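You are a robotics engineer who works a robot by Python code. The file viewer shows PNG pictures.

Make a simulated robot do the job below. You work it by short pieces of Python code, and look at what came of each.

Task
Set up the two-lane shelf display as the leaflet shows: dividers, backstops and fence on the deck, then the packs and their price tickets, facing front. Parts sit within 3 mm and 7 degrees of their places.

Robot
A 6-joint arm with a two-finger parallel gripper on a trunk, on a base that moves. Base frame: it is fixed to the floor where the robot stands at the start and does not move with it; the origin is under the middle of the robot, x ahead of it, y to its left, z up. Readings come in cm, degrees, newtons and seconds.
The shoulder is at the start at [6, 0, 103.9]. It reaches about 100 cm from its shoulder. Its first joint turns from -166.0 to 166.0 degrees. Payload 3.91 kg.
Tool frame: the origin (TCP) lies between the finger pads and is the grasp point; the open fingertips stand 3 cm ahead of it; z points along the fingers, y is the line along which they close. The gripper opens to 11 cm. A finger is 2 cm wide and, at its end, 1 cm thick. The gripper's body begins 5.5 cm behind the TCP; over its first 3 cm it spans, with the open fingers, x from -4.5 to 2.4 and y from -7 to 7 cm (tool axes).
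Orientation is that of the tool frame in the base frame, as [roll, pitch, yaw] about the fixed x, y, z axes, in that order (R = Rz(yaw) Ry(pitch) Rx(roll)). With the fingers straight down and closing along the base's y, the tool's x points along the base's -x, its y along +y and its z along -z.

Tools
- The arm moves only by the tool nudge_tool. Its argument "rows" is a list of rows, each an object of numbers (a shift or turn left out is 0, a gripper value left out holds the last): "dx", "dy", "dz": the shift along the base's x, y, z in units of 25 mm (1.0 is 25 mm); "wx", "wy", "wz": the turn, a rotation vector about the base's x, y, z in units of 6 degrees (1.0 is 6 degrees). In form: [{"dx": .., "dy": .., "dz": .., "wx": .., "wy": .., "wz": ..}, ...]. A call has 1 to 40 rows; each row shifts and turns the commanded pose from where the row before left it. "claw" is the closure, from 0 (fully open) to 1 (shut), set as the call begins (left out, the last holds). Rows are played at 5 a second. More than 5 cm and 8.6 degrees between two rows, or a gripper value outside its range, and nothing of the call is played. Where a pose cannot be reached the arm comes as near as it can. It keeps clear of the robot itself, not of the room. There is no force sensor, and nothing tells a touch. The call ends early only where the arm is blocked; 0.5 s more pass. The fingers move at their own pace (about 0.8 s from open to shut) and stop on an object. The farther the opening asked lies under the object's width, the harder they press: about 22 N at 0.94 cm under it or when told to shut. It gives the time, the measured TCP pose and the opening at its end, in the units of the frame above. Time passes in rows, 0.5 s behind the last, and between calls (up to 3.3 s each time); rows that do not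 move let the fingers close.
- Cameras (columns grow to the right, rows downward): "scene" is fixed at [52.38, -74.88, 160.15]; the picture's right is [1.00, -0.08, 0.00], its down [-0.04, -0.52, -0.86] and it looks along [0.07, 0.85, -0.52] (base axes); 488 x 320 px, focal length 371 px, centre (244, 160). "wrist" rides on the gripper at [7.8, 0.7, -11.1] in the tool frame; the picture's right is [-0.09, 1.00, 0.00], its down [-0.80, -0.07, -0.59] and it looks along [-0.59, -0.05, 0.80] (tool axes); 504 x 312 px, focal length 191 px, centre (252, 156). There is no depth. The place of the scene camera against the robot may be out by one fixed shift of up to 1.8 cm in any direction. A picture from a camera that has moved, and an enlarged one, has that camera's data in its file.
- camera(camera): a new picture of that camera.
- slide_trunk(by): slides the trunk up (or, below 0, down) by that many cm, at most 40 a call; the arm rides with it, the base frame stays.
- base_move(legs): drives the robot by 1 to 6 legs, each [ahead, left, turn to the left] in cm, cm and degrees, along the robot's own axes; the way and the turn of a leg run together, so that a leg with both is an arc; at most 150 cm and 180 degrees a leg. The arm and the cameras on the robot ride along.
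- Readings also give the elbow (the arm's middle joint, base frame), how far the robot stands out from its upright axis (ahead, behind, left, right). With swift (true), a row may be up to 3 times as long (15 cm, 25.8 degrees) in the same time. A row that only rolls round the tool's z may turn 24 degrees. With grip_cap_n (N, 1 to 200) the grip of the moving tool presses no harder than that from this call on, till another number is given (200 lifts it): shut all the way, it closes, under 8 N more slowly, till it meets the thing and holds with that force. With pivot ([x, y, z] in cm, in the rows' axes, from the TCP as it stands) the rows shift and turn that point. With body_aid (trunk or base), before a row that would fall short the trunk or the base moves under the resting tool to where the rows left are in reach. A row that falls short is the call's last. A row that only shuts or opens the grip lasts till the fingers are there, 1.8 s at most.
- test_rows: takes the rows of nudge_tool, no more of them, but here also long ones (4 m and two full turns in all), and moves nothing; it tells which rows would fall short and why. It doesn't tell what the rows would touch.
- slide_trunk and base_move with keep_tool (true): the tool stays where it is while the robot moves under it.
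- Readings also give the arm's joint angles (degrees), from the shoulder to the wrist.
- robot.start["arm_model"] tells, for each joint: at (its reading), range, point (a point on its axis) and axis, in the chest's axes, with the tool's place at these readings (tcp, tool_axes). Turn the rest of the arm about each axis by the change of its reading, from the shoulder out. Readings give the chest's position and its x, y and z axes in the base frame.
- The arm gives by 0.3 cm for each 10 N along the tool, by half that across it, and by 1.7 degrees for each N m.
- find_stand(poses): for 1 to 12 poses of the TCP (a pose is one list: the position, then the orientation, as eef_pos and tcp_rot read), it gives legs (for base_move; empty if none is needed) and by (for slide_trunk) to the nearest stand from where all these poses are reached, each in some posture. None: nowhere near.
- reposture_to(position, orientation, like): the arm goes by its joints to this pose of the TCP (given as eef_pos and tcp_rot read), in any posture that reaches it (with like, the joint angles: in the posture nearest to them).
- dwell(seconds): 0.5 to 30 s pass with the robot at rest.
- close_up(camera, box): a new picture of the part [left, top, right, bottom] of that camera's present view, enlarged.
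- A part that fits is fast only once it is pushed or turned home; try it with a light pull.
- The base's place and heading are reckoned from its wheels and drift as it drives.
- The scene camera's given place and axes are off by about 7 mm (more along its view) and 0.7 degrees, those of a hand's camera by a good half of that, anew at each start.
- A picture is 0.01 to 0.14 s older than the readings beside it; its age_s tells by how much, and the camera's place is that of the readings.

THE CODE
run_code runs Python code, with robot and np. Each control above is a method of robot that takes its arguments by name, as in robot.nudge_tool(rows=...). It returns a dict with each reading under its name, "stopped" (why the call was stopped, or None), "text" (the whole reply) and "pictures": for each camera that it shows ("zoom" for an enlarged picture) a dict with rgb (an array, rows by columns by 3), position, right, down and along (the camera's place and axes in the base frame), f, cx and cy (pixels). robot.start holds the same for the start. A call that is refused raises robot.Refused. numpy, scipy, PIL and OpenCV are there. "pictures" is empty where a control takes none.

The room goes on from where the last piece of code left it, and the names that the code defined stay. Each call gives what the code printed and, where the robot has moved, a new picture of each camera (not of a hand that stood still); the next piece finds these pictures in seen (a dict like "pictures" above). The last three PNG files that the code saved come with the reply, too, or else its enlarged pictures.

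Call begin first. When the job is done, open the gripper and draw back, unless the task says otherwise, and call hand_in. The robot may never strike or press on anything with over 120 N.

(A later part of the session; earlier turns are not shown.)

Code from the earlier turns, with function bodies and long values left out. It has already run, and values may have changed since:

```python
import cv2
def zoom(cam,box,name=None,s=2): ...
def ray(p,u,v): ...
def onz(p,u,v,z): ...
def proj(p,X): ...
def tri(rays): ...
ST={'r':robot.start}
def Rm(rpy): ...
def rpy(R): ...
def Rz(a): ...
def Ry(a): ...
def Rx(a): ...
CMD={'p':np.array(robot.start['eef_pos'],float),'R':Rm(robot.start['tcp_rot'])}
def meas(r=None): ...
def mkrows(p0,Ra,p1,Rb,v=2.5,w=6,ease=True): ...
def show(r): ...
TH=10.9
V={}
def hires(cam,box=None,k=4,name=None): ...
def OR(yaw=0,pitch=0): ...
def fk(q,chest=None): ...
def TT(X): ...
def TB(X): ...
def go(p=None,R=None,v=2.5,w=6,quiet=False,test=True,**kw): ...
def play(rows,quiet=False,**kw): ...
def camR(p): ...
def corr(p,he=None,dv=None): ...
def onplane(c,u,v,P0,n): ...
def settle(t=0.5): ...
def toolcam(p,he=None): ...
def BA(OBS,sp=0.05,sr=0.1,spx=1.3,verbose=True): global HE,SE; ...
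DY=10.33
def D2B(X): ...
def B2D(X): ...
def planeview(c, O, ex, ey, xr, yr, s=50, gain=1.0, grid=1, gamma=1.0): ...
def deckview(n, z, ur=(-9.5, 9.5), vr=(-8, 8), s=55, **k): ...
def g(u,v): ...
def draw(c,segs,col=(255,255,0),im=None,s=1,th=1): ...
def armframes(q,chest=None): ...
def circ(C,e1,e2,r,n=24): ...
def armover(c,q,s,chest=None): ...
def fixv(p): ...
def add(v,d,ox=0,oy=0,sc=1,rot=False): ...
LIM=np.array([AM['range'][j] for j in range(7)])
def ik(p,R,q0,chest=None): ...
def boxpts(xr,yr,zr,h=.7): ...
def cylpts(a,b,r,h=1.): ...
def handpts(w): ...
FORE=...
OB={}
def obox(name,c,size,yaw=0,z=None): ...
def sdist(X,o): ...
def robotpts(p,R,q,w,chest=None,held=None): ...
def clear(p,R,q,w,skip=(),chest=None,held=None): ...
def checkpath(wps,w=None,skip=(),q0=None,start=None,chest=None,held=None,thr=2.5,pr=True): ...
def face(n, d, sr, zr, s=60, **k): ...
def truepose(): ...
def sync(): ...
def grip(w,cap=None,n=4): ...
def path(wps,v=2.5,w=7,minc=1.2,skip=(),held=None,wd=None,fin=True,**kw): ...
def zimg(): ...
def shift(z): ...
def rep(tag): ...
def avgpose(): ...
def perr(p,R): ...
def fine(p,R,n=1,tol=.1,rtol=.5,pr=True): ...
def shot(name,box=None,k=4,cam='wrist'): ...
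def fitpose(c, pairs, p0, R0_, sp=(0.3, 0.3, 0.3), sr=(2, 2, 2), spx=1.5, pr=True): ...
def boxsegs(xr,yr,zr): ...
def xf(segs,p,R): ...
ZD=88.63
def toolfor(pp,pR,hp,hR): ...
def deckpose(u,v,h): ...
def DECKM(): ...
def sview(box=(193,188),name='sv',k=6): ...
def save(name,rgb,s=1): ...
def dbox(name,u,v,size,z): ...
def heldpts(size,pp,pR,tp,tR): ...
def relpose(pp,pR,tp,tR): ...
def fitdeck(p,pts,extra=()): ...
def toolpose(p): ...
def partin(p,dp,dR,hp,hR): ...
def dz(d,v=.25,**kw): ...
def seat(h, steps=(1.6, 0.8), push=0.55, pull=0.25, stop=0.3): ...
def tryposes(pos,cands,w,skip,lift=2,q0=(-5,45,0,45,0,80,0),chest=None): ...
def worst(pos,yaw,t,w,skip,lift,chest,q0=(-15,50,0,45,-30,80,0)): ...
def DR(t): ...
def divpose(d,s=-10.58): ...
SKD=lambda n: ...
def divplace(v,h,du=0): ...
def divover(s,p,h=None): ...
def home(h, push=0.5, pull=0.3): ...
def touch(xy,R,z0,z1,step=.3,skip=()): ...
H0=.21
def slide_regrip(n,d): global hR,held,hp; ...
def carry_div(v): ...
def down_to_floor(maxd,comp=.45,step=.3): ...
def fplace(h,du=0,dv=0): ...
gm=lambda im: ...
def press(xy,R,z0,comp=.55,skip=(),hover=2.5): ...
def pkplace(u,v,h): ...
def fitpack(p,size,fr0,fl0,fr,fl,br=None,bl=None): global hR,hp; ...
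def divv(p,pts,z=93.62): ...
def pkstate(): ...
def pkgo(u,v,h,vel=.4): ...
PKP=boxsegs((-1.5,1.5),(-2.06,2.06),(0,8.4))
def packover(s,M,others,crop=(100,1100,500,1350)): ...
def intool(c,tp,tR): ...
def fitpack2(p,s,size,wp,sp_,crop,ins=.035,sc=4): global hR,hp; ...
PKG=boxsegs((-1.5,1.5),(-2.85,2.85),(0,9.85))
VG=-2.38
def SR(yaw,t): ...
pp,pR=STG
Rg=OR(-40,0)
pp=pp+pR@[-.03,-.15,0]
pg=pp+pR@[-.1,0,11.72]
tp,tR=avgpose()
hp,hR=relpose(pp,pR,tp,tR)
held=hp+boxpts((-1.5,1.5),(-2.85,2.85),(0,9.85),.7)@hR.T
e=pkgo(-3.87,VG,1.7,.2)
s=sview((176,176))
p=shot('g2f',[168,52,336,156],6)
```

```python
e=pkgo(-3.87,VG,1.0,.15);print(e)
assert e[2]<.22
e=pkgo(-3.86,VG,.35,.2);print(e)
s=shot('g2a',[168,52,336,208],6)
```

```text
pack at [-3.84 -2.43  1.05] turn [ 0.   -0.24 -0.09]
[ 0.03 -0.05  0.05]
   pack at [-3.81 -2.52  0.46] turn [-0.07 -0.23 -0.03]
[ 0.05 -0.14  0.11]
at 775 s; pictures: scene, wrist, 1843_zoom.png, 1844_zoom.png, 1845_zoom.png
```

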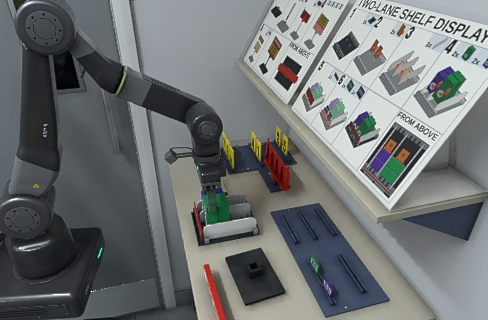

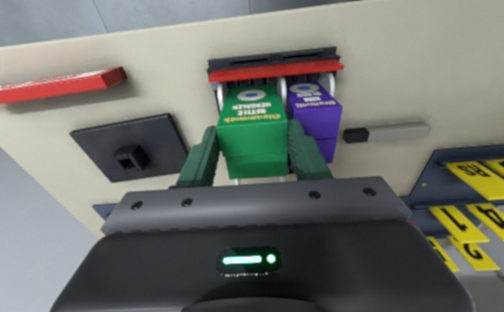

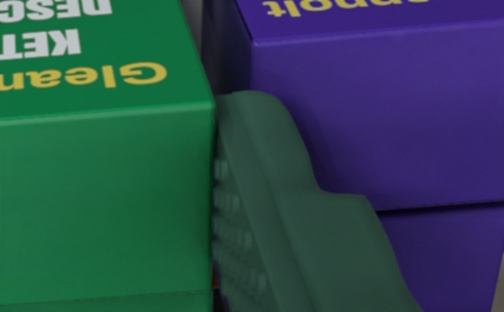

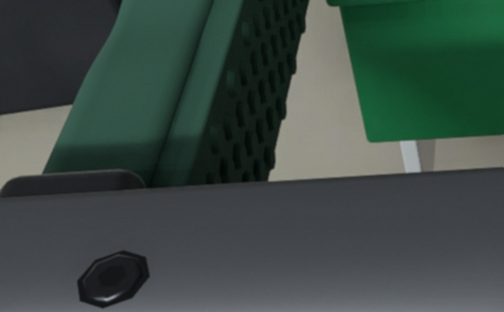

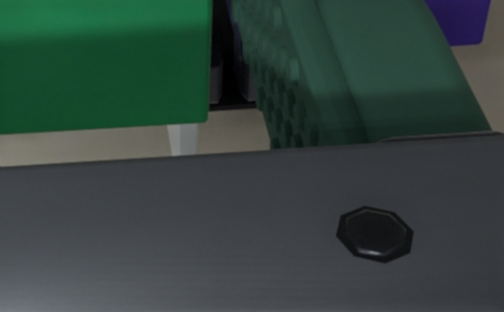

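```python
e=pkgo(-3.87,VG+.05,.3,.2);print(e)
down_to_floor(.7,comp=.2,step=.12);pkstate()
```

```text
pack at [-3.92 -2.46  0.33] turn [-0.05 -0.17 -0.03]
[-0.05 -0.13  0.03]
dz -0.12 z cmd 100.82 err(deck) [-0.   -0.02 -0.  ] [-0.04 -0.17 -0.07] w 5.55
dz -0.12 z cmd 100.7 err(deck) [-0.   -0.04  0.04] [-0.05 -0.2  -0.05] w 5.55
dz -0.12 z cmd 100.58 err(deck) [-0.01  0.02  0.  ] [ 0.04 -0.25 -0.05] w 5.55
dz -0.12 z cmd 100.46 err(deck) [-0.01  0.03  0.17] [ 0.24 -0.31 -0.09] w 5.55
dz -0.12 z cmd 100.34 err(deck) [-0.01  0.04  0.29] [ 0.22 -0.31 -0.09] w 5.55
floor at TCP z 100.63
dz 0.21 z cmd 100.55 err(deck) [-0.03  0.01  0.08] [ 0.24 -0.31 -0.1 ] w 5.55
   pack at [-3.84 -2.27 -0.01] turn [ 0.24 -0.31 -0.1 ]
at 782 s; pictures: scene, wrist
```

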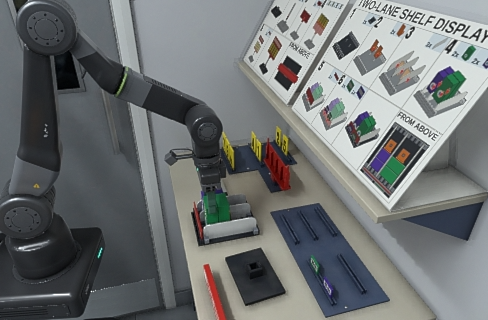

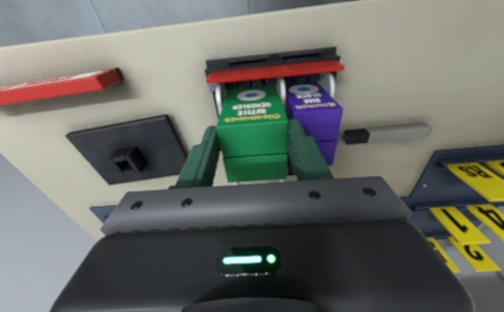

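```python
grip(6.5,n=6)
dbox('GF',-3.85,VG,(3,5.7),(0,10.07))
sk=(('fingers','PF'),('fingers','PB'),('fingers','GB'),('fingers','GF'))
path([(CMD['p']+[0,0,2],CMD['R']),(CMD['p']+[0,0,7],CMD['R'])],v=1.2,skip=sk,minc=.5,fin=False)
s=shot('g2b',[168,52,336,208],6)
```

```text
width 6.46
q end [-14.04  22.05   0.    89.08  -0.13  68.72   4.08] | min|q5| 59.3 | limit margin 46.3
  close: []
t 786.8 pos [49.55, 4.42, 107.56] rot [180.0, 0.4, -170.2] w 6.46 q [-14.4, 21.8, 0.0, 89.4, 0.0, 68.4, 4.5] stop None
at 787 s; pictures: scene, wrist, 1881_zoom.png, 1882_zoom.png, 1883_zoom.png
```

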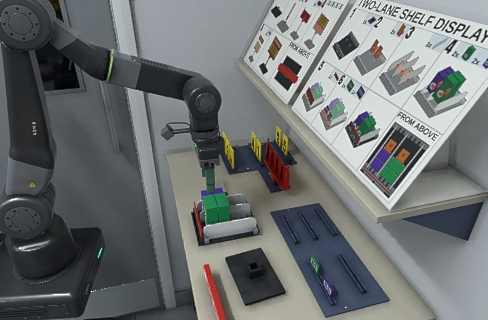

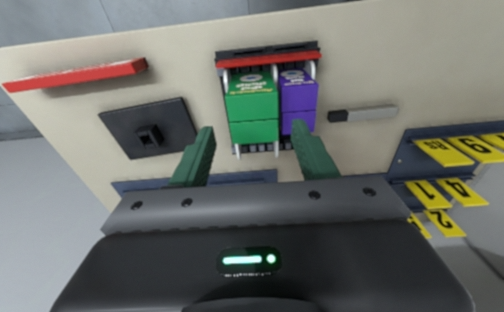

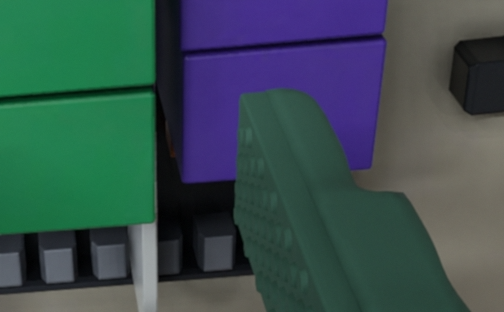

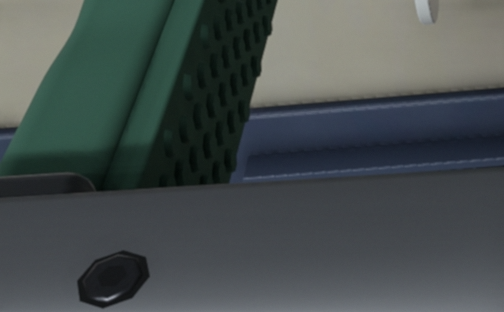

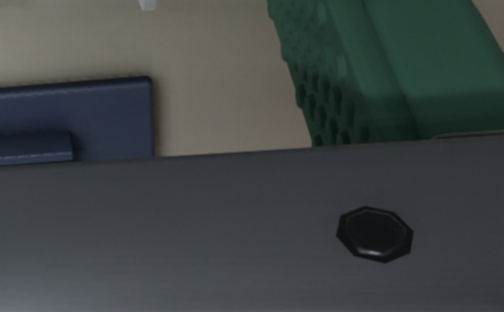

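```python
print(PKG[:2],PKP[:2])
s=V['g2b']
segs=[]
for u in(-3.87,-.82):
    segs+=list(xf(PKG,*deckpose(u,VG,H0)));segs+=list(xf(PKP,*deckpose(u,3.17,H0)))
im=draw(corr(s),segs,s=1,im=gm(s['rgb']))
save('a.png',np.hstack([gm(s['rgb'])[:750,200:1000],im[:750,200:1000]]))
print(list(V.keys()))
```

```text
[(array([-1.5 , -2.85,  0.  ]), array([-1.5 , -2.85,  9.85])), (array([-1.5 , -2.85,  0.  ]), array([-1.5 ,  2.85,  0.  ]))] [(array([-1.5 , -2.06,  0.  ]), array([-1.5 , -2.06,  8.4 ])), (array([-1.5 , -2.06,  0.  ]), array([-1.5 ,  2.06,  0.  ]))]
['w1', 'w2', 's1', 'w2b', 'd1', 'd2', 'd3', 'd4', 'd5', 'd6', 's2', 'lf', 'L1', 's3', 'L2', 'L3', 's4', 'R1', 'R2', 'R3', 's5', 'b1a', 'b1b', 'b1c', 's6', 'sv', 't', 'g1a', 'g1b', 'b2a', 'b2b', 'k1', 'arm1', 'dv1a', 'dv1g', 'dv1h', 'dv1p', 'dv2a', 'D2h', 'dv2p', 'dv3a', 'D3h', 'dv3p', 'fa', 'fp', 'p1a', 'p1b', 'p1c', 'p1d', 'p2a', 'p2b', 'p2c', 'g1c', 'g1d', 'g1e', 'g1f', 'g2a', 'g2b', 'g2c', 'g2e', 'g2f']
at 787 s; pictures: a.png
```

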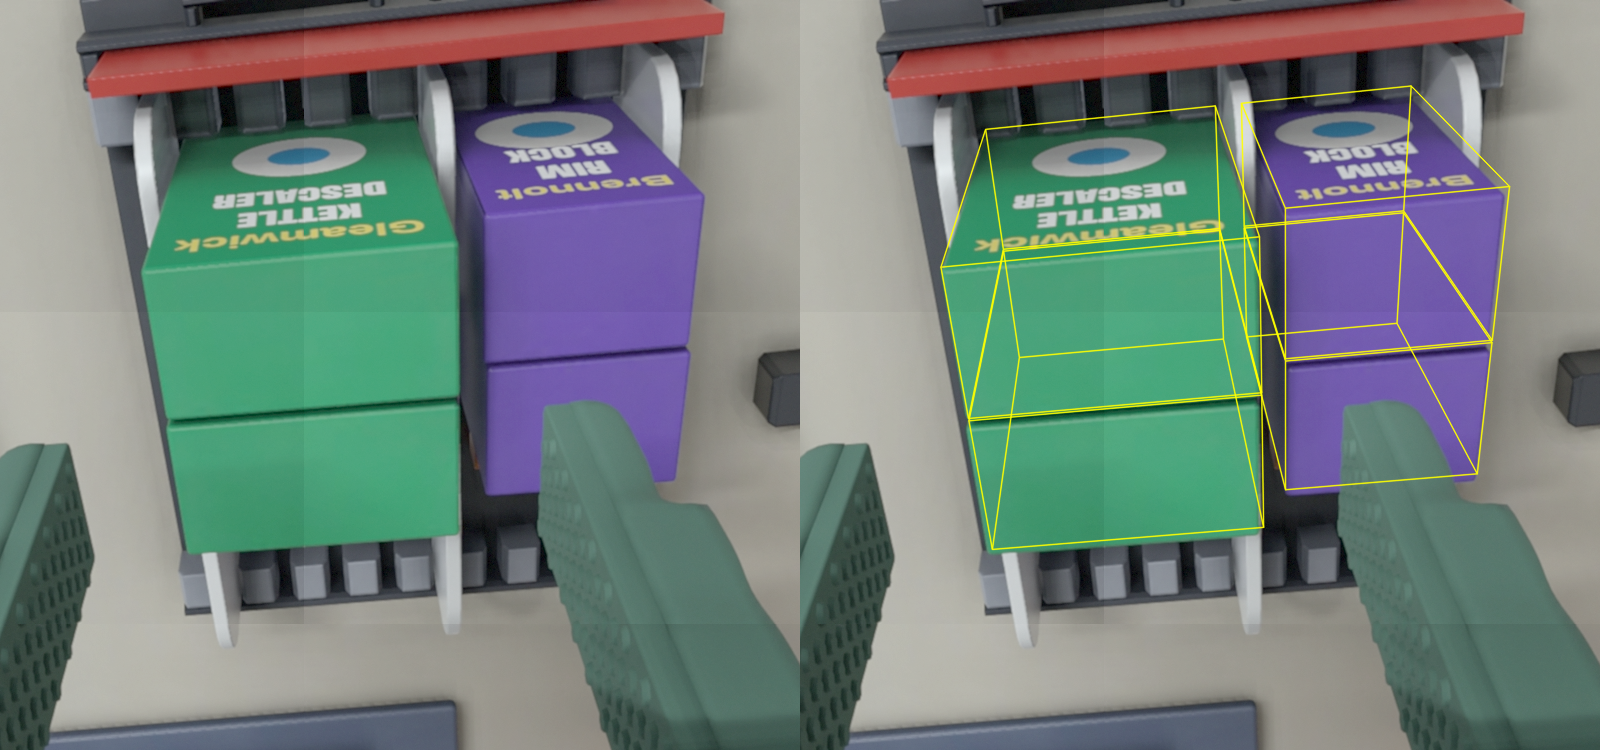

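```python
for n in('lf','L1','L2','L3','R1','R2','R3','d1','d2','d3','d4','d5','d6'):
    p=V[n];print(n,p['cam'],p['rgb'].shape,B2D(p['position']).round(1),TT(p['position']).round(1))
im=V['lf']['rgb'];sc=min(1,1800/im.shape[1]);save('a.png',cv2.resize(im,None,fx=sc,fy=sc,interpolation=cv2.INTER_AREA))
for k in OB: print(k,OB[k][0].round(1),(2*OB[k][1]).round(1))
```

```text
lf scene (640, 488, 3) [-15.4 -80.8 160.2] [ 37.3 -83.4 160.1]
L1 wrist (624, 1512, 3) [-10.5  20.1 118.2] [ 43.2  17.5 118.2]
L2 wrist (936, 2016, 3) [ -8.9  20.9 116.1] [ 44.8  18.2 116.1]
L3 wrist (624, 1512, 3) [ -6.5  27.7 118.1] [ 47.3  25.  118.1]
R1 wrist (624, 2016, 3) [  1.4  -4.2 109.8] [ 54.9  -6.9 109.8]
R2 wrist (624, 1512, 3) [  6.3 -22.2 105.7] [ 59.6 -25.1 105.7]
R3 wrist (624, 2016, 3) [  7.7  -4.6 108.1] [ 61.2  -7.4 108.1]
d1 wrist (1248, 1008, 3) [ -8.8   1.9 114.3] [ 44.8  -0.8 114.3]
d2 wrist (936, 1008, 3) [  0.5  -7.7 114.7] [ 54.  -10.5 114.7]
d3 wrist (936, 1008, 3) [  8.4  -2.  114.6] [ 61.9  -4.8 114.6]
d4 wrist (936, 1008, 3) [  1.8  10.  114.8] [ 55.4   7.3 114.7]
d5 wrist (624, 1008, 3) [-17.1   1.7 105.7] [ 36.4  -0.8 105.7]
d6 wrist (624, 1008, 3) [ -4.2   2.  115.8] [ 49.4  -0.7 115.8]
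table [66.8 -1.  86.4] [51. 88.  3.]
shelf [ 84.7   0.  120.2] [30.  90.   1.7]
leaflet [ 88.    0.  140.5] [33. 90. 39.]
wallL [ 50.   52.8 100. ] [200.  20. 200.]
wallB [101.5   0.  100. ] [ 20. 300. 200.]
brackR [ 83.5 -44.5 115. ] [17.  1. 10.]
cards [63.3 31.  92.5] [ 1. 17.  9.]
cards2 [79.  32.  92.5] [13. 14.  9.]
red [74.3 11.3 90.7] [ 2.7 18.5  5.4]
redpR [74.4  2.3 94.8] [ 0.7  0.7 13.6]
redpL [74.4 20.3 94.8] [ 0.7  0.7 13.6]
offer [ 47.5 -29.   90.5] [ 2. 19.  5.]
signbase [ 56.2 -23.5  88.8] [10.3 14.9  1.6]
post [56.  11.8 88.7] [ 1.6 11.5  1.5]
deck [53.5 -2.8 89.1] [16.8 14.3  2.1]
rail1 [ 70.4 -10.6  88.9] [ 1.3 12.2  1.8]
rail2 [ 75.9 -10.6  88.9] [ 1.3 12.2  1.8]
rail3 [ 81.4 -10.6  88.9] [ 1.3 12.2  1.8]
railF [ 79.  -29.6  88.9] [ 1.3 12.2  1.8]
TG [ 70.9 -26.1  90.3] [0.3 3.8 3.4]
TP [ 70.9 -33.1  90.3] [0.3 3.8 3.4]
railT [ 70.9 -29.6  88.7] [ 1.3 14.2  1.4]
tray [ 77.  -20.7  88.3] [18.5 38.   0.6]
BG [54.5 -5.1 91.7] [0.4 3.2 6.2]
BP [54.6  0.4 91.7] [0.4 3.2 6.2]
BGf [56.1 -5.2 89.4] [2.8 2.8 1.5]
BPf [56.2  0.4 89.4] [2.8 2.8 1.5]
signsock [ 56.5 -23.4  90.2] [4.  4.  4.4]
DL [54.3  2.8 91.1] [14.6  0.4  5. ]
DM [54.2 -2.  91.1] [14.6  0.4  5. ]
DR [54.2 -8.3 91.1] [14.6  0.4  5. ]
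FN [46.3 -2.7 90.8] [ 0.4 13.2  4.2]
redw [74.3 11.3 93.6] [ 1.6 18.3 11.1]
PB [52.8  0.4 92.9] [3.  4.1 8.6]
PF [49.7  0.5 92.9] [3.  4.1 8.6]
GB [52.7 -5.1 93.7] [ 3.   5.7 10.1]
GF [49.7 -5.1 93.7] [ 3.   5.7 10.1]
at 787 s; pictures: a.png
```

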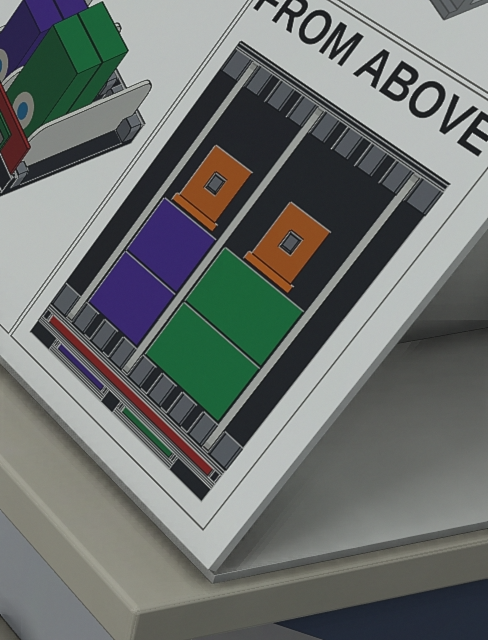

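```python
s=hires('scene',[290,100,400,190],6,'lf2')
save('a.png',s['rgb'])
a=deckview('d1',ZD+1.0,(-9.2,-6),(-7.5,7.5),s=110,gamma=.6,grid=.5)
a=np.rot90(a).copy()
b=deckview('d6',ZD+1.0,(-9.2,-6),(-7.5,7.5),s=110,gamma=.6,grid=.5)
b=np.rot90(b).copy()
c=deckview('d5',ZD+1.0,(-9.2,-6),(-7.5,7.5),s=110,gamma=.6,grid=.5)
c=np.rot90(c).copy()
save('b.png',np.vstack([a,b,c]))
```

```text
mismatch [371.3333333333333, 100.0, 452.66666666666663, 153.33333333333334] -763.2 -763.9999999999999 359.9 360.0 2222.7
mismatch [290.0, 153.33333333333334, 371.3333333333333, 206.66666666666669] -275.3 -276.0 40.1 39.99999999999994 2221.8
mismatch [371.3333333333333, 153.33333333333334, 452.66666666666663, 206.66666666666669] -762.7 -763.9999999999999 40.1 39.99999999999994 2221.8
at 787 s; pictures: a.png, b.png
```

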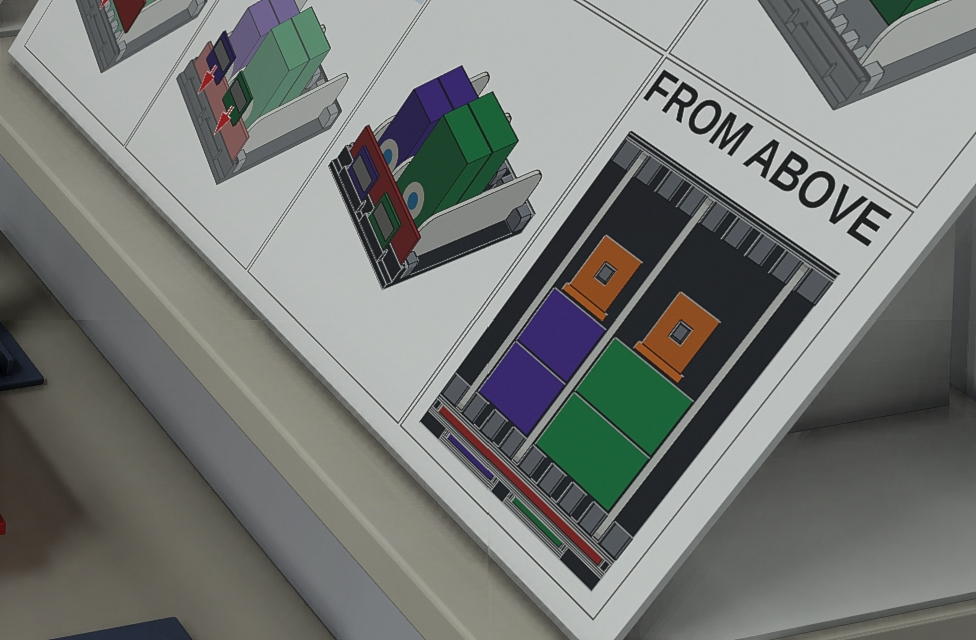

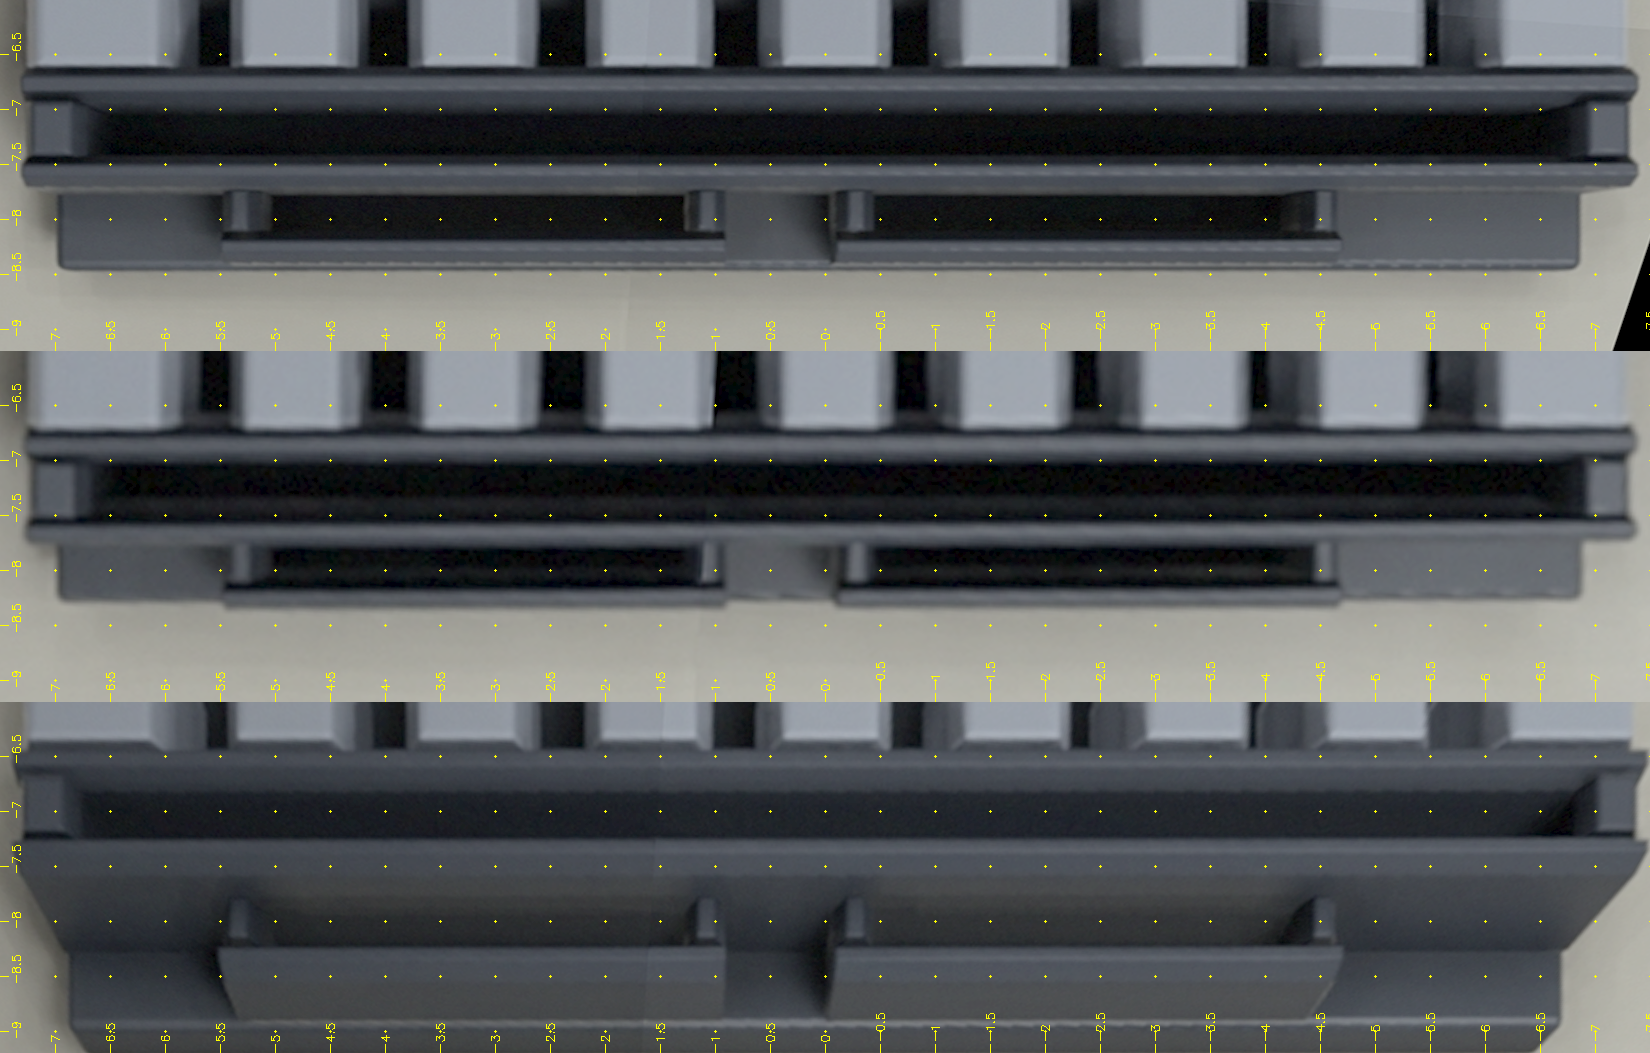

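```python
s=sview((165,150))
tp,tR=avgpose()
im=gm(cv2.resize(s['rgb'],None,fx=3,fy=3,interpolation=cv2.INTER_CUBIC))
w=ST['r']['grip_width']
F=boxsegs((-1,1),(w/2,w/2+1),(-1,3))+boxsegs((-1,1),(-w/2,-w/2-1),(-1,3))
im2=draw(corr(s),xf(F,tp,tR),s=3,im=im.copy())
save('a.png',np.hstack([im[:,450:1200],im2[:,450:1200]]))
s=V['g2b'];c=toolcam(s)
F=boxsegs((-1,1),(w/2+.04,w/2+1.04),(-1,3))+boxsegs((-1,1),(-w/2+.04,-w/2-1+.04),(-1,3))
im=gm(s['rgb'],)
im2=draw(c,F,im=im.copy())
save('b.png',np.vstack([im[350:900],im2[350:900]]))
```

```text
at 787 s; pictures: a.png, b.png
```

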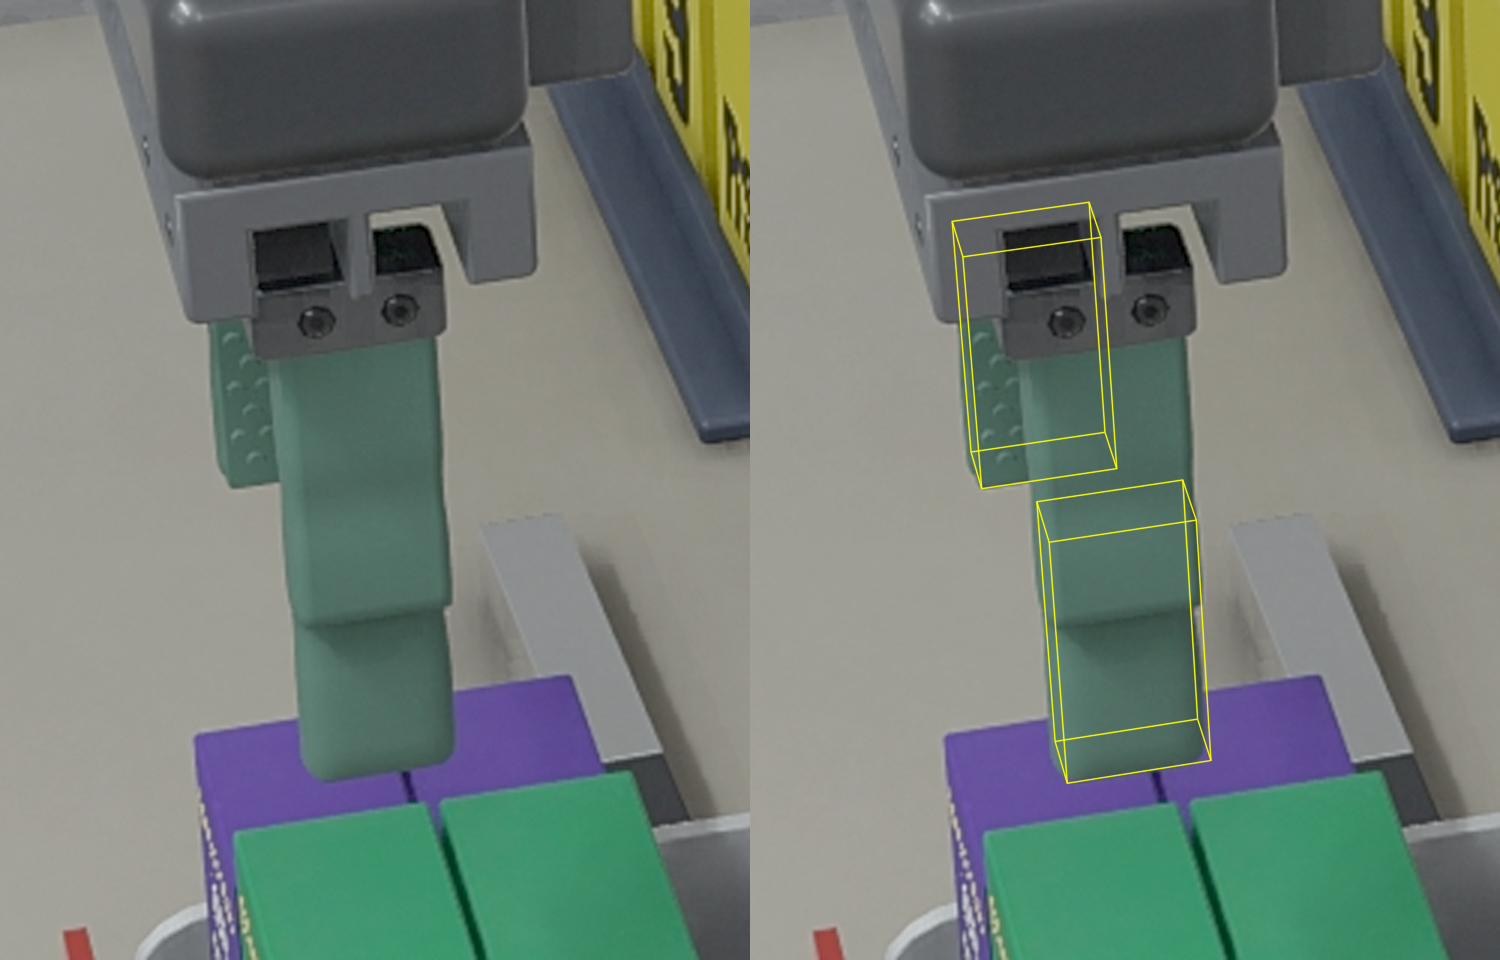

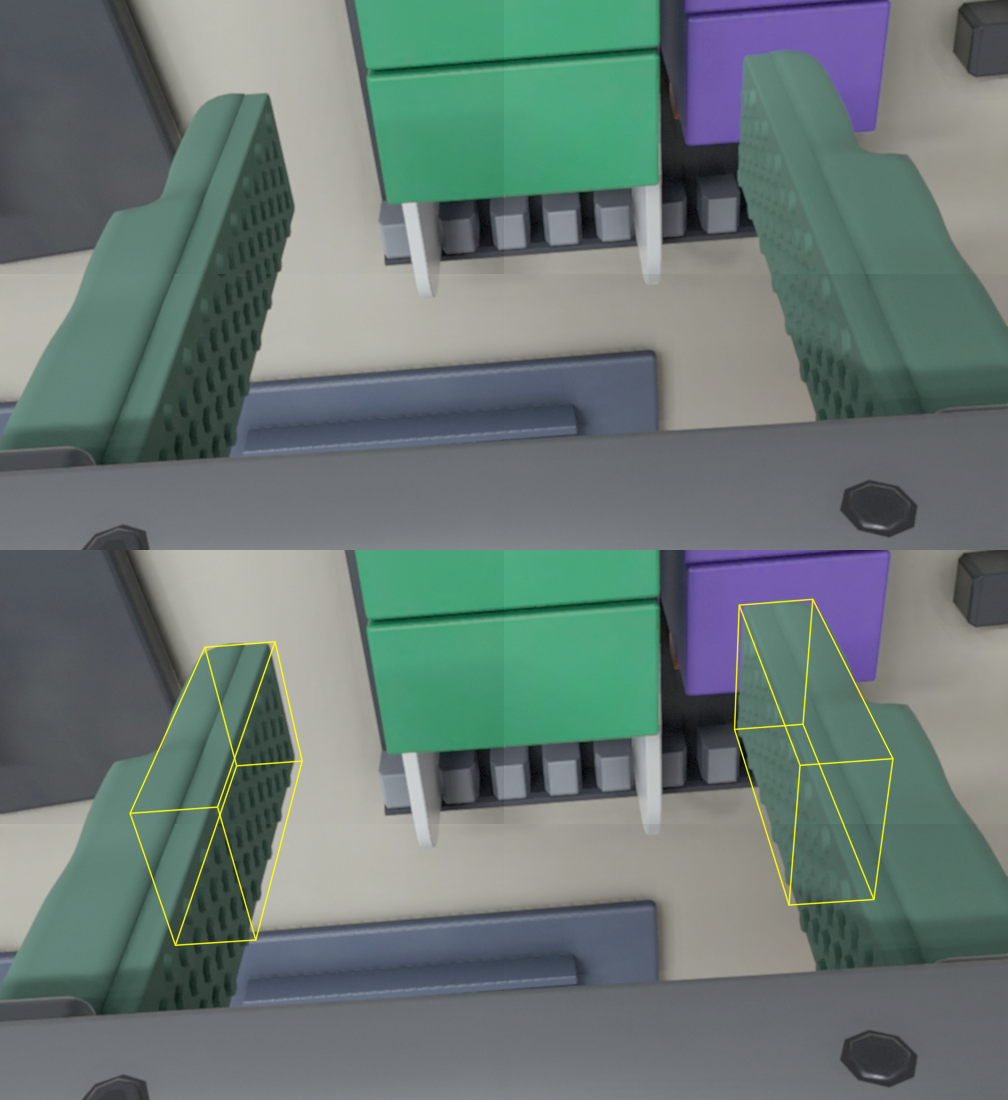

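```python
def tkgrasp(c,ztop,pitch,eng=1.6,back=.2,yaw=0):
    # c: ticket centre (base xy), back corner of the pad is 'back' behind the ticket's back face, 'eng' under its top
    R=OR(yaw,pitch);dirn=Rz(TH+yaw)[:,0]
    corner=np.r_[c[:2],ztop-eng]+dirn*(.15+back)
    return corner-R@np.array([-1,0,3.]),R
q0=np.array(ST['r']['joint angles'])
ch=ST['r'].get('chest');print([k for k in ST['r'].keys()])
for pitch in(4,8,12,15,18):
  for s_ in(-26.1,-33.1):
    p,R=tkgrasp(TB([70.93,s_,0]),92.03,pitch)
    for lift in(0,1.5):
        q,e=ik(p+[0,0,lift],R,q0,None)
        d=clear(p+[0,0,lift],R,q,5.0,skip=('TG','TP'))
        print(pitch,s_,lift,q.round(0),[(k,round(v,1)) for k,v in sorted(d.items(),key=lambda kv:kv[1])[:4]])
  p,R=tkgrasp(D2B([-7.92,VG,0]),92.24,pitch,yaw=DY-TH)
  q,e=ik(p,R,q0,None);d=clear(p,R,q,4.4)
  print('   place',q.round(0),[(k,round(v,1)) for k,v in sorted(d.items(),key=lambda kv:kv[1])[:5]])
```

```text
['stopped', 'text', 'clock', 'eef_pos', 'tcp_rot', 'grip_width', 'joint angles', 'elbow', 'trunk travel left (down, up)', 'robot x, y, heading', 'stands out', 'chest position', 'chest axes', 'pictures']
4 -26.1 0 [  5.  60.   0.  48.   1.  68. -17.] [(('fore', 'shelf'), 0.4), (('fingers', 'railT'), 1.0), (('fingers', 'tray'), 1.7), (('fingers', 'table'), 2.3)]
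4 -26.1 1.5 [  5.  59.   0.  48.   1.  70. -17.] [(('fore', 'shelf'), -0.8), (('fore', 'leaflet'), 1.1), (('fingers', 'railT'), 2.5), (('fingers', 'tray'), 3.2)]
4 -33.1 0 [ 11.  64.   0.  40.   2.  73. -22.] [(('fore', 'shelf'), 0.2), (('fingers', 'railT'), 1.0), (('fingers', 'tray'), 1.7), (('fore', 'leaflet'), 2.2)]
4 -33.1 1.5 [ 11.  63.   0.  39.   2.  74. -22.] [(('fore', 'shelf'), -0.8), (('fore', 'leaflet'), 0.9), (('fingers', 'railT'), 2.5), (('fingers', 'tray'), 3.2)]
   place [-15.  29.   0. 109.  -0.  38.   4.] [(('fingers', 'FN'), 0.1), (('fingers', 'deck'), 0.5), (('body', 'GF'), 0.7), (('fingers', 'DM'), 0.9), (('fingers', 'DR'), 0.9)]
8 -26.1 0 [  6.  58.   0.  52.   3.  62. -18.] [(('fore', 'shelf'), 0.7), (('fingers', 'railT'), 0.9), (('fingers', 'tray'), 1.5), (('fingers', 'table'), 2.2)]
8 -26.1 1.5 [  6.  57.   0.  52.   3.  64. -18.] [(('fore', 'shelf'), -0.5), (('fore', 'leaflet'), 1.5), (('fingers', 'railT'), 2.4), (('fingers', 'tray'), 3.0)]
8 -33.1 0 [ 12.  62.   0.  44.   3.  67. -24.] [(('fore', 'shelf'), 0.4), (('fingers', 'railT'), 0.9), (('fingers', 'tray'), 1.5), (('fingers', 'table'), 2.2)]
8 -33.1 1.5 [ 12.  61.   0.  43.   3.  68. -23.] [(('fore', 'shelf'), -0.7), (('fore', 'leaflet'), 1.1), (('fingers', 'railT'), 2.4), (('fingers', 'tray'), 3.0)]
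   place [-15.  28.   0. 112.  -1.  33.   5.] [(('fingers', 'FN'), 0.1), (('fingers', 'deck'), 0.4), (('body', 'GF'), 0.8), (('fingers', 'DM'), 0.9), (('fingers', 'DR'), 0.9)]
12 -26.1 0 [  6.  56.   0.  56.   4.  56. -19.] [(('fingers', 'railT'), 0.8), (('fore', 'shelf'), 1.2), (('fingers', 'tray'), 1.4), (('fingers', 'table'), 2.1)]
12 -26.1 1.5 [  6.  55.   0.  55.   4.  58. -19.] [(('fore', 'shelf'), -0.0), (('fore', 'leaflet'), 2.2), (('fingers', 'railT'), 2.3), (('fingers', 'tray'), 2.9)]
12 -33.1 0 [ 12.  60.   0.  48.   5.  61. -25.] [(('fingers', 'railT'), 0.8), (('fore', 'shelf'), 0.9), (('fingers', 'tray'), 1.4), (('fingers', 'table'), 2.1)]
12 -33.1 1.5 [ 12.  59.   0.  47.   5.  63. -25.] [(('fore', 'shelf'), -0.3), (('fore', 'leaflet'), 1.6), (('fingers', 'railT'), 2.3), (('fingers', 'tray'), 2.9)]
   place [-15.  27.   0. 114.  -2.  27.   6.] [(('fingers', 'FN'), 0.1), (('fingers', 'deck'), 0.3), (('fingers', 'DM'), 0.9), (('fingers', 'DR'), 0.9), (('body', 'GF'), 1.1)]
15 -26.1 0 [  7.  55.   0.  58.   6.  52. -21.] [(('fingers', 'railT'), 0.8), (('fingers', 'tray'), 1.3), (('fore', 'shelf'), 1.7), (('fingers', 'table'), 2.0)]
15 -26.1 1.5 [  7.  54.   0.  58.   6.  54. -20.] [(('fore', 'shelf'), 0.6), (('fingers', 'railT'), 2.2), (('fingers', 'tray'), 2.8), (('fore', 'leaflet'), 3.0)]
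15 -33.1 0 [ 12.  59.   0.  50.   7.  57. -27.] [(('fingers', 'railT'), 0.8), (('fore', 'shelf'), 1.2), (('fingers', 'tray'), 1.3), (('fingers', 'table'), 2.0)]
15 -33.1 1.5 [ 12.  58.   0.  50.   7.  58. -26.] [(('fore', 'shelf'), 0.0), (('fingers', 'railT'), 2.2), (('fore', 'leaflet'), 2.3), (('fingers', 'tray'), 2.8)]
   place [-15.  26.   0. 117.  -3.  22.   7.] [(('fingers', 'FN'), 0.1), (('fingers', 'deck'), 0.3), (('fingers', 'DM'), 0.9), (('fingers', 'DR'), 0.9), (('body', 'GF'), 1.5)]
18 -26.1 0 [  7.  54.   0.  61.   7.  48. -22.] [(('fingers', 'railT'), 0.7), (('fingers', 'tray'), 1.2), (('fingers', 'table'), 1.9), (('fore', 'shelf'), 2.3)]
18 -26.1 1.5 [  7.  53.   0.  60.   7.  49. -22.] [(('fore', 'shelf'), 1.4), (('fingers', 'railT'), 2.1), (('fingers', 'tray'), 2.7), (('fingers', 'table'), 3.4)]
18 -33.1 0 [ 13.  58.   0.  53.   9.  53. -28.] [(('fingers', 'railT'), 0.7), (('fingers', 'tray'), 1.2), (('fore', 'shelf'), 1.6), (('fingers', 'table'), 1.9)]
18 -33.1 1.5 [ 13.  57.   0.  52.   9.  54. -28.] [(('fore', 'shelf'), 0.8), (('fingers', 'railT'), 2.1), (('fingers', 'tray'), 2.7), (('fore', 'leaflet'), 3.1)]
   place [-15.  26.   0. 119.  -5.  17.   9.] [(('fingers', 'FN'), 0.1), (('fingers', 'deck'), 0.2), (('fingers', 'DM'), 0.9), (('fingers', 'DR'), 0.9), (('body', 'GF'), 1.9)]
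at 787 s; pictures: none, as the robot has not moved
```

```python
r=ST['r']; print(r['trunk travel left (down, up)'],r['stands out'],r['chest position'],r['elbow']); print(LIM)
print(FORE.min(0),FORE.max(0))
```

```text
[-45.4, 8.6] [54.2, 28.0, 28.0, 28.0] [0.02, 0.15, 103.92] [16.86, 2.71, 145.5]
[[-164.  164.]
 [ -84.  118.]
 [   0.    0.]
 [   2.  152.]
 [-164.  164.]
 [-115.  115.]
 [-172.  172.]]
[-38.08  -5.5   -5.39] [ 4.48 10.5   8.39]
at 787 s; pictures: none, as the robot has not moved
```

```python
for drop in(10,16,22,28):
  ch=np.array([0.02,.15,103.92-drop])
  for pitch in(6,10):
    for s_ in(-26.1,-33.1):
      p,R=tkgrasp(TB([70.93,s_,0]),92.03,pitch)
      for lift in(0,1.5):
        q,e=ik(p+[0,0,lift],R,q0,ch)
        d=clear(p+[0,0,lift],R,q,5.0,skip=('TG','TP','railT','tray','table'),chest=ch)
        print(drop,pitch,s_,lift,q.round(0),[(k,round(v,1)) for k,v in sorted(d.items(),key=lambda kv:kv[1])[:2]],'elbow',TT(fk(q,ch)[2][2]).round(0))
    p,R=tkgrasp(D2B([-7.92,VG,0]),92.24,pitch,yaw=DY-TH)
    q,e=ik(p,R,q0,ch);d=clear(p,R,q,4.4,chest=ch)
    print('   place',q.round(0))
```

```text
10 6 -26.1 0 [  6.  53.   0.  44.   2.  77. -17.] [(('fore', 'shelf'), 0.9), (('fore', 'leaflet'), 2.8)] elbow [ 36. -10. 124.]
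10 6 -26.1 1.5 [  6.  53.   0.  43.   2.  79. -17.] [(('fore', 'shelf'), -0.5), (('fore', 'leaflet'), 1.3)] elbow [ 36. -10. 124.]
10 6 -33.1 0 [ 11.  58.   0.  35.   2.  81. -22.] [(('fore', 'shelf'), 0.9), (('fore', 'leaflet'), 2.7)] elbow [ 37. -14. 121.]
10 6 -33.1 1.5 [ 11.  58.   0.  34.   2.  83. -22.] [(('fore', 'shelf'), -0.5), (('fore', 'leaflet'), 1.2)] elbow [ 37. -14. 121.]
   place [-15.  17.   0. 104.  -0.  53.   5.]
10 10 -26.1 0 [  6.  51.   0.  48.   3.  71. -18.] [(('fore', 'shelf'), 1.2), (('fore', 'leaflet'), 3.3)] elbow [ 35. -10. 125.]
10 10 -26.1 1.5 [  6.  51.   0.  47.   3.  73. -18.] [(('fore', 'shelf'), -0.1), (('fore', 'leaflet'), 2.2)] elbow [ 35. -10. 125.]
10 10 -33.1 0 [ 12.  56.   0.  40.   4.  75. -23.] [(('fore', 'shelf'), 0.9), (('fore', 'leaflet'), 2.9)] elbow [ 36. -13. 122.]
10 10 -33.1 1.5 [ 12.  55.   0.  38.   4.  77. -23.] [(('fore', 'shelf'), -0.5), (('fore', 'leaflet'), 1.6)] elbow [ 36. -13. 123.]
   place [-15.  15.   0. 106.  -1.  48.   5.]
16 6 -26.1 0 [  6.  51.   0.  38.   2.  85. -17.] [(('fore', 'shelf'), 1.0), (('fore', 'leaflet'), 2.9)] elbow [ 35. -10. 119.]
16 6 -26.1 1.5 [  6.  51.   0.  36.   2.  87. -17.] [(('fore', 'shelf'), -0.4), (('fore', 'leaflet'), 1.6)] elbow [ 35. -10. 119.]
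16 6 -33.1 0 [ 11.  57.   0.  28.   2.  89. -22.] [(('fore', 'shelf'), 1.0), (('fore', 'leaflet'), 2.7)] elbow [ 37. -13. 116.]
16 6 -33.1 1.5 [ 11.  57.   0.  26.   2.  92. -22.] [(('fore', 'shelf'), -0.5), (('fore', 'leaflet'), 1.3)] elbow [ 37. -13. 116.]
   place [-15.  12.   0.  98.  -0.  64.   4.]
16 10 -26.1 0 [  6.  49.   0.  43.   3.  79. -17.] [(('fore', 'shelf'), 1.2), (('fore', 'leaflet'), 3.6)] elbow [ 34.  -9. 120.]
16 10 -26.1 1.5 [  6.  49.   0.  41.   3.  81. -17.] [(('fore', 'shelf'), 0.1), (('fore', 'leaflet'), 2.1)] elbow [ 34.  -9. 120.]
16 10 -33.1 0 [ 12.  54.   0.  34.   4.  83. -23.] [(('fore', 'shelf'), 1.0), (('fore', 'leaflet'), 3.1)] elbow [ 35. -13. 117.]
16 10 -33.1 1.5 [ 12.  54.   0.  32.   4.  85. -23.] [(('fore', 'shelf'), -0.2), (('fore', 'leaflet'), 1.7)] elbow [ 35. -13. 117.]
   place [-15.  10.   0. 101.  -1.  59.   5.]
22 6 -26.1 0 [  6.  51.   0.  30.   2.  94. -16.] [(('fore', 'shelf'), 1.1), (('fore', 'leaflet'), 3.2)] elbow [ 35.  -9. 113.]
22 6 -26.1 1.5 [  6.  51.   0.  27.   2.  96. -16.] [(('fore', 'shelf'), -0.2), (('fore', 'leaflet'), 1.7)] elbow [ 35.  -9. 113.]
22 6 -33.1 0 [ 11.  57.   0.  18.   2.  99. -22.] [(('fore', 'shelf'), 1.0), (('fore', 'leaflet'), 3.0)] elbow [ 37. -13. 110.]
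22 6 -33.1 1.5 [ 11.  58.   0.  15.   2. 102. -22.] [(('fore', 'shelf'), -0.3), (('fore', 'leaflet'), 1.5)] elbow [ 37. -14. 109.]
   place [-15.   9.   0.  91.  -0.  74.   4.]
22 10 -26.1 0 [  6.  48.   0.  35.   3.  87. -17.] [(('fore', 'shelf'), 1.6), (('fore', 'leaflet'), 3.6)] elbow [ 33.  -9. 114.]
22 10 -26.1 1.5 [  6.  48.   0.  33.   3.  90. -17.] [(('fore', 'shelf'), 0.1), (('fore', 'leaflet'), 2.2)] elbow [ 33.  -9. 114.]
22 10 -33.1 0 [ 12.  54.   0.  25.   4.  92. -22.] [(('fore', 'shelf'), 1.2), (('fore', 'leaflet'), 3.2)] elbow [ 35. -13. 111.]
22 10 -33.1 1.5 [ 12.  54.   0.  22.   4.  95. -22.] [(('fore', 'shelf'), -0.2), (('fore', 'leaflet'), 1.8)] elbow [ 35. -13. 111.]
   place [-15.   7.   0.  94.  -1.  69.   5.]
28 6 -26.1 0 [  6.  52.   0.  18.   2. 104. -16.] [(('fore', 'shelf'), 1.1), (('fore', 'leaflet'), 3.1)] elbow [ 36. -10. 106.]
28 6 -26.1 1.5 [  6.  53.   0.  14.   2. 108. -16.] [(('fore', 'shelf'), -0.2), (('fore', 'leaflet'), 1.7)] elbow [ 36. -10. 106.]
28 6 -33.1 0 [ 11.  62.   0.  -1.   3. 114. -21.] [(('fore', 'shelf'), 1.0), (('fore', 'offer'), 2.6)] elbow [ 39. -14. 101.]
28 6 -33.1 1.5 [ 11.  70.   0. -21.   3. 125. -20.] [(('fore', 'offer'), -1.0), (('fore', 'shelf'), -0.1)] elbow [ 42. -15.  95.]
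   place [-15.   7.   0.  84.  -0.  83.   4.]
28 10 -26.1 0 [  6.  49.   0.  24.   3.  97. -16.] [(('fore', 'shelf'), 1.5), (('fore', 'leaflet'), 3.6)] elbow [ 34.  -9. 108.]
28 10 -26.1 1.5 [  6.  49.   0.  21.   3. 100. -16.] [(('fore', 'shelf'), 0.1), (('fore', 'leaflet'), 2.3)] elbow [ 34.  -9. 108.]
28 10 -33.1 0 [ 12.  56.   0.  11.   4. 104. -21.] [(('fore', 'shelf'), 1.3), (('fore', 'leaflet'), 3.2)] elbow [ 36. -14. 104.]
28 10 -33.1 1.5 [ 12.  57.   0.   5.   4. 108. -21.] [(('fore', 'shelf'), -0.1), (('fore', 'leaflet'), 1.9)] elbow [ 37. -14. 103.]
   place [-15.   5.   0.  86.  -1.  79.   5.]
at 787 s; pictures: none, as the robot has not moved
```

```python
for drop in(0,10,16):
  ch=np.array([0.02,.15,103.92-drop])
  for pitch in(15,18,21):
    out=[]
    for s_ in(-26.1,-33.1):
      p,R=tkgrasp(TB([70.93,s_,0]),92.03,pitch)
      for lift in(0,1.3):
        q,e=ik(p+[0,0,lift],R,q0,ch)
        d=clear(p+[0,0,lift],R,q,5.0,skip=('TG','TP','railT','tray','table'),chest=ch)
        k,v=min(d.items(),key=lambda kv:kv[1]);out.append((k[1],round(v,1),int(q[3])))
    p,R=tkgrasp(D2B([-7.92,VG,0]),92.24,pitch,yaw=DY-TH)
    q,e=ik(p,R,q0,ch)
    print(drop,pitch,out,'   place',q.round(0))
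```

```text
0 15 [('shelf', 1.7, 58), ('shelf', 0.6, 57), ('shelf', 1.2, 50), ('shelf', -0.0, 49)]    place [-15.  26.   0. 117.  -3.  22.   7.]
0 18 [('shelf', 2.3, 60), ('shelf', 1.6, 60), ('shelf', 1.6, 52), ('shelf', 0.9, 52)]    place [-15.  26.   0. 119.  -5.  17.   9.]
0 21 [('shelf', 3.1, 63), ('shelf', 2.3, 62), ('shelf', 2.4, 55), ('shelf', 1.5, 54)]    place [-15.  26.   0. 122.  -9.  12.  13.]
10 15 [('shelf', 2.0, 53), ('shelf', 1.0, 52), ('shelf', 1.4, 44), ('shelf', 0.5, 43)]    place [-15.  14.   0. 110.  -2.  42.   6.]
10 18 [('shelf', 2.8, 55), ('shelf', 1.8, 54), ('shelf', 2.2, 47), ('shelf', 1.0, 46)]    place [-15.  13.   0. 112.  -2.  38.   7.]
10 21 [('shelf', 3.5, 58), ('shelf', 2.6, 57), ('shelf', 2.8, 50), ('shelf', 1.8, 49)]    place [-15.  12.   0. 114.  -3.  33.   7.]
16 15 [('shelf', 2.2, 47), ('shelf', 1.1, 46), ('shelf', 1.7, 39), ('shelf', 0.5, 37)]    place [-15.   8.   0. 104.  -1.  53.   5.]
16 18 [('shelf', 2.9, 50), ('shelf', 1.8, 49), ('shelf', 2.2, 42), ('shelf', 1.1, 41)]    place [-15.   7.   0. 106.  -2.  49.   6.]
16 21 [('shelf', 3.7, 53), ('shelf', 2.7, 52), ('shelf', 3.0, 45), ('shelf', 2.0, 44)]    place [-15.   6.   0. 108.  -2.  45.   7.]
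at 787 s; pictures: none, as the robot has not moved
```

```python
r=robot.slide_trunk(by=-12,keep_tool=True);print(r['stopped'],r['chest position'],r['eef_pos'],r['tcp_rot'])
settle();sync();print(CMD['p'],ST['r']['joint angles'],ST['r']['chest axes'])
PIT=19
```

```text
None [0.0, 0.08, 91.92] [49.7, 4.34, 107.69] [180.0, 0.4, -170.2]
[ 49.71   4.36 107.59] [-14.3, 16.4, 0.0, 75.9, 0.0, 87.3, 4.4] [[1.0, 0.0, -0.0007], [0.0, 1.0, -0.0002], [0.0007, 0.0002, 1.0]]
at 790 s; pictures: scene, wrist
```

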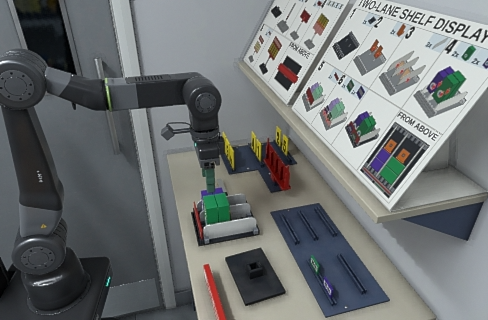

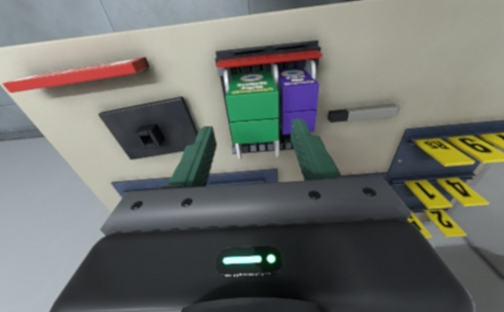

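```python
p,R=tkgrasp(D2B([-7.92-2.5,.4,0]),92.24+2.5,PIT,yaw=DY-TH)
path([(np.r_[p[:2],CMD['p'][2]],R),(p,R)],v=2,w=5,minc=1.2)
grip(10,n=6);settle()
s=shot('pk1',[168,52,336,208],6)
segs=xf(boxsegs((-8.13,-7.72),(3.17-1.98,3.17+1.98),(0.21,1.0))+boxsegs((-8.13,-7.72),(-2.385-1.98,-2.385+1.98),(.21,1.0))+boxsegs((-7.43,-7.03),(-6.6,6.6),(1.54,4.21)),*deckpose(0,0,0))
im=draw(corr(s),segs,im=gm(s['rgb']))
save('a.png',np.hstack([gm(s['rgb']),im]))
```

```text
q end [-21.35   4.15   0.   112.62  -5.    44.67  14.01] | min|q5| 44.7 | limit margin 31.6
  close: []
fine 1 err(table) [0.02 0.07 0.01] [-0.01  0.18  0.01]
t 795.5 pos [41.19, 5.74, 95.62] rot [-180.0, 18.8, -169.7] w 6.46 q [-21.9, 4.1, 0.0, 112.5, -5.3, 45.1, 14.7] stop None
width 9.92
at 798 s; pictures: scene, wrist
```

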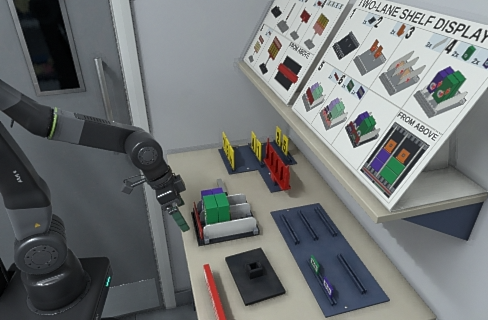

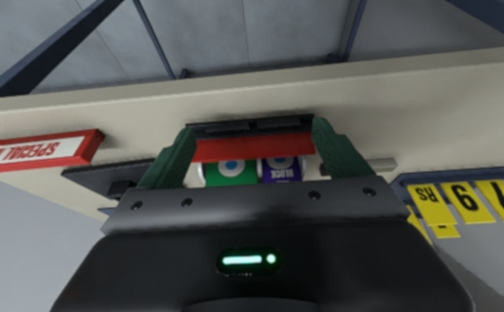

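```python
im0=gm(s['rgb'])[280:640];im1=im[280:640]
save('c.png',cv2.resize(np.vstack([im0,im1]),None,fx=1.6,fy=1.6,interpolation=cv2.INTER_CUBIC))
```

```text
at 798 s; pictures: c.png
```

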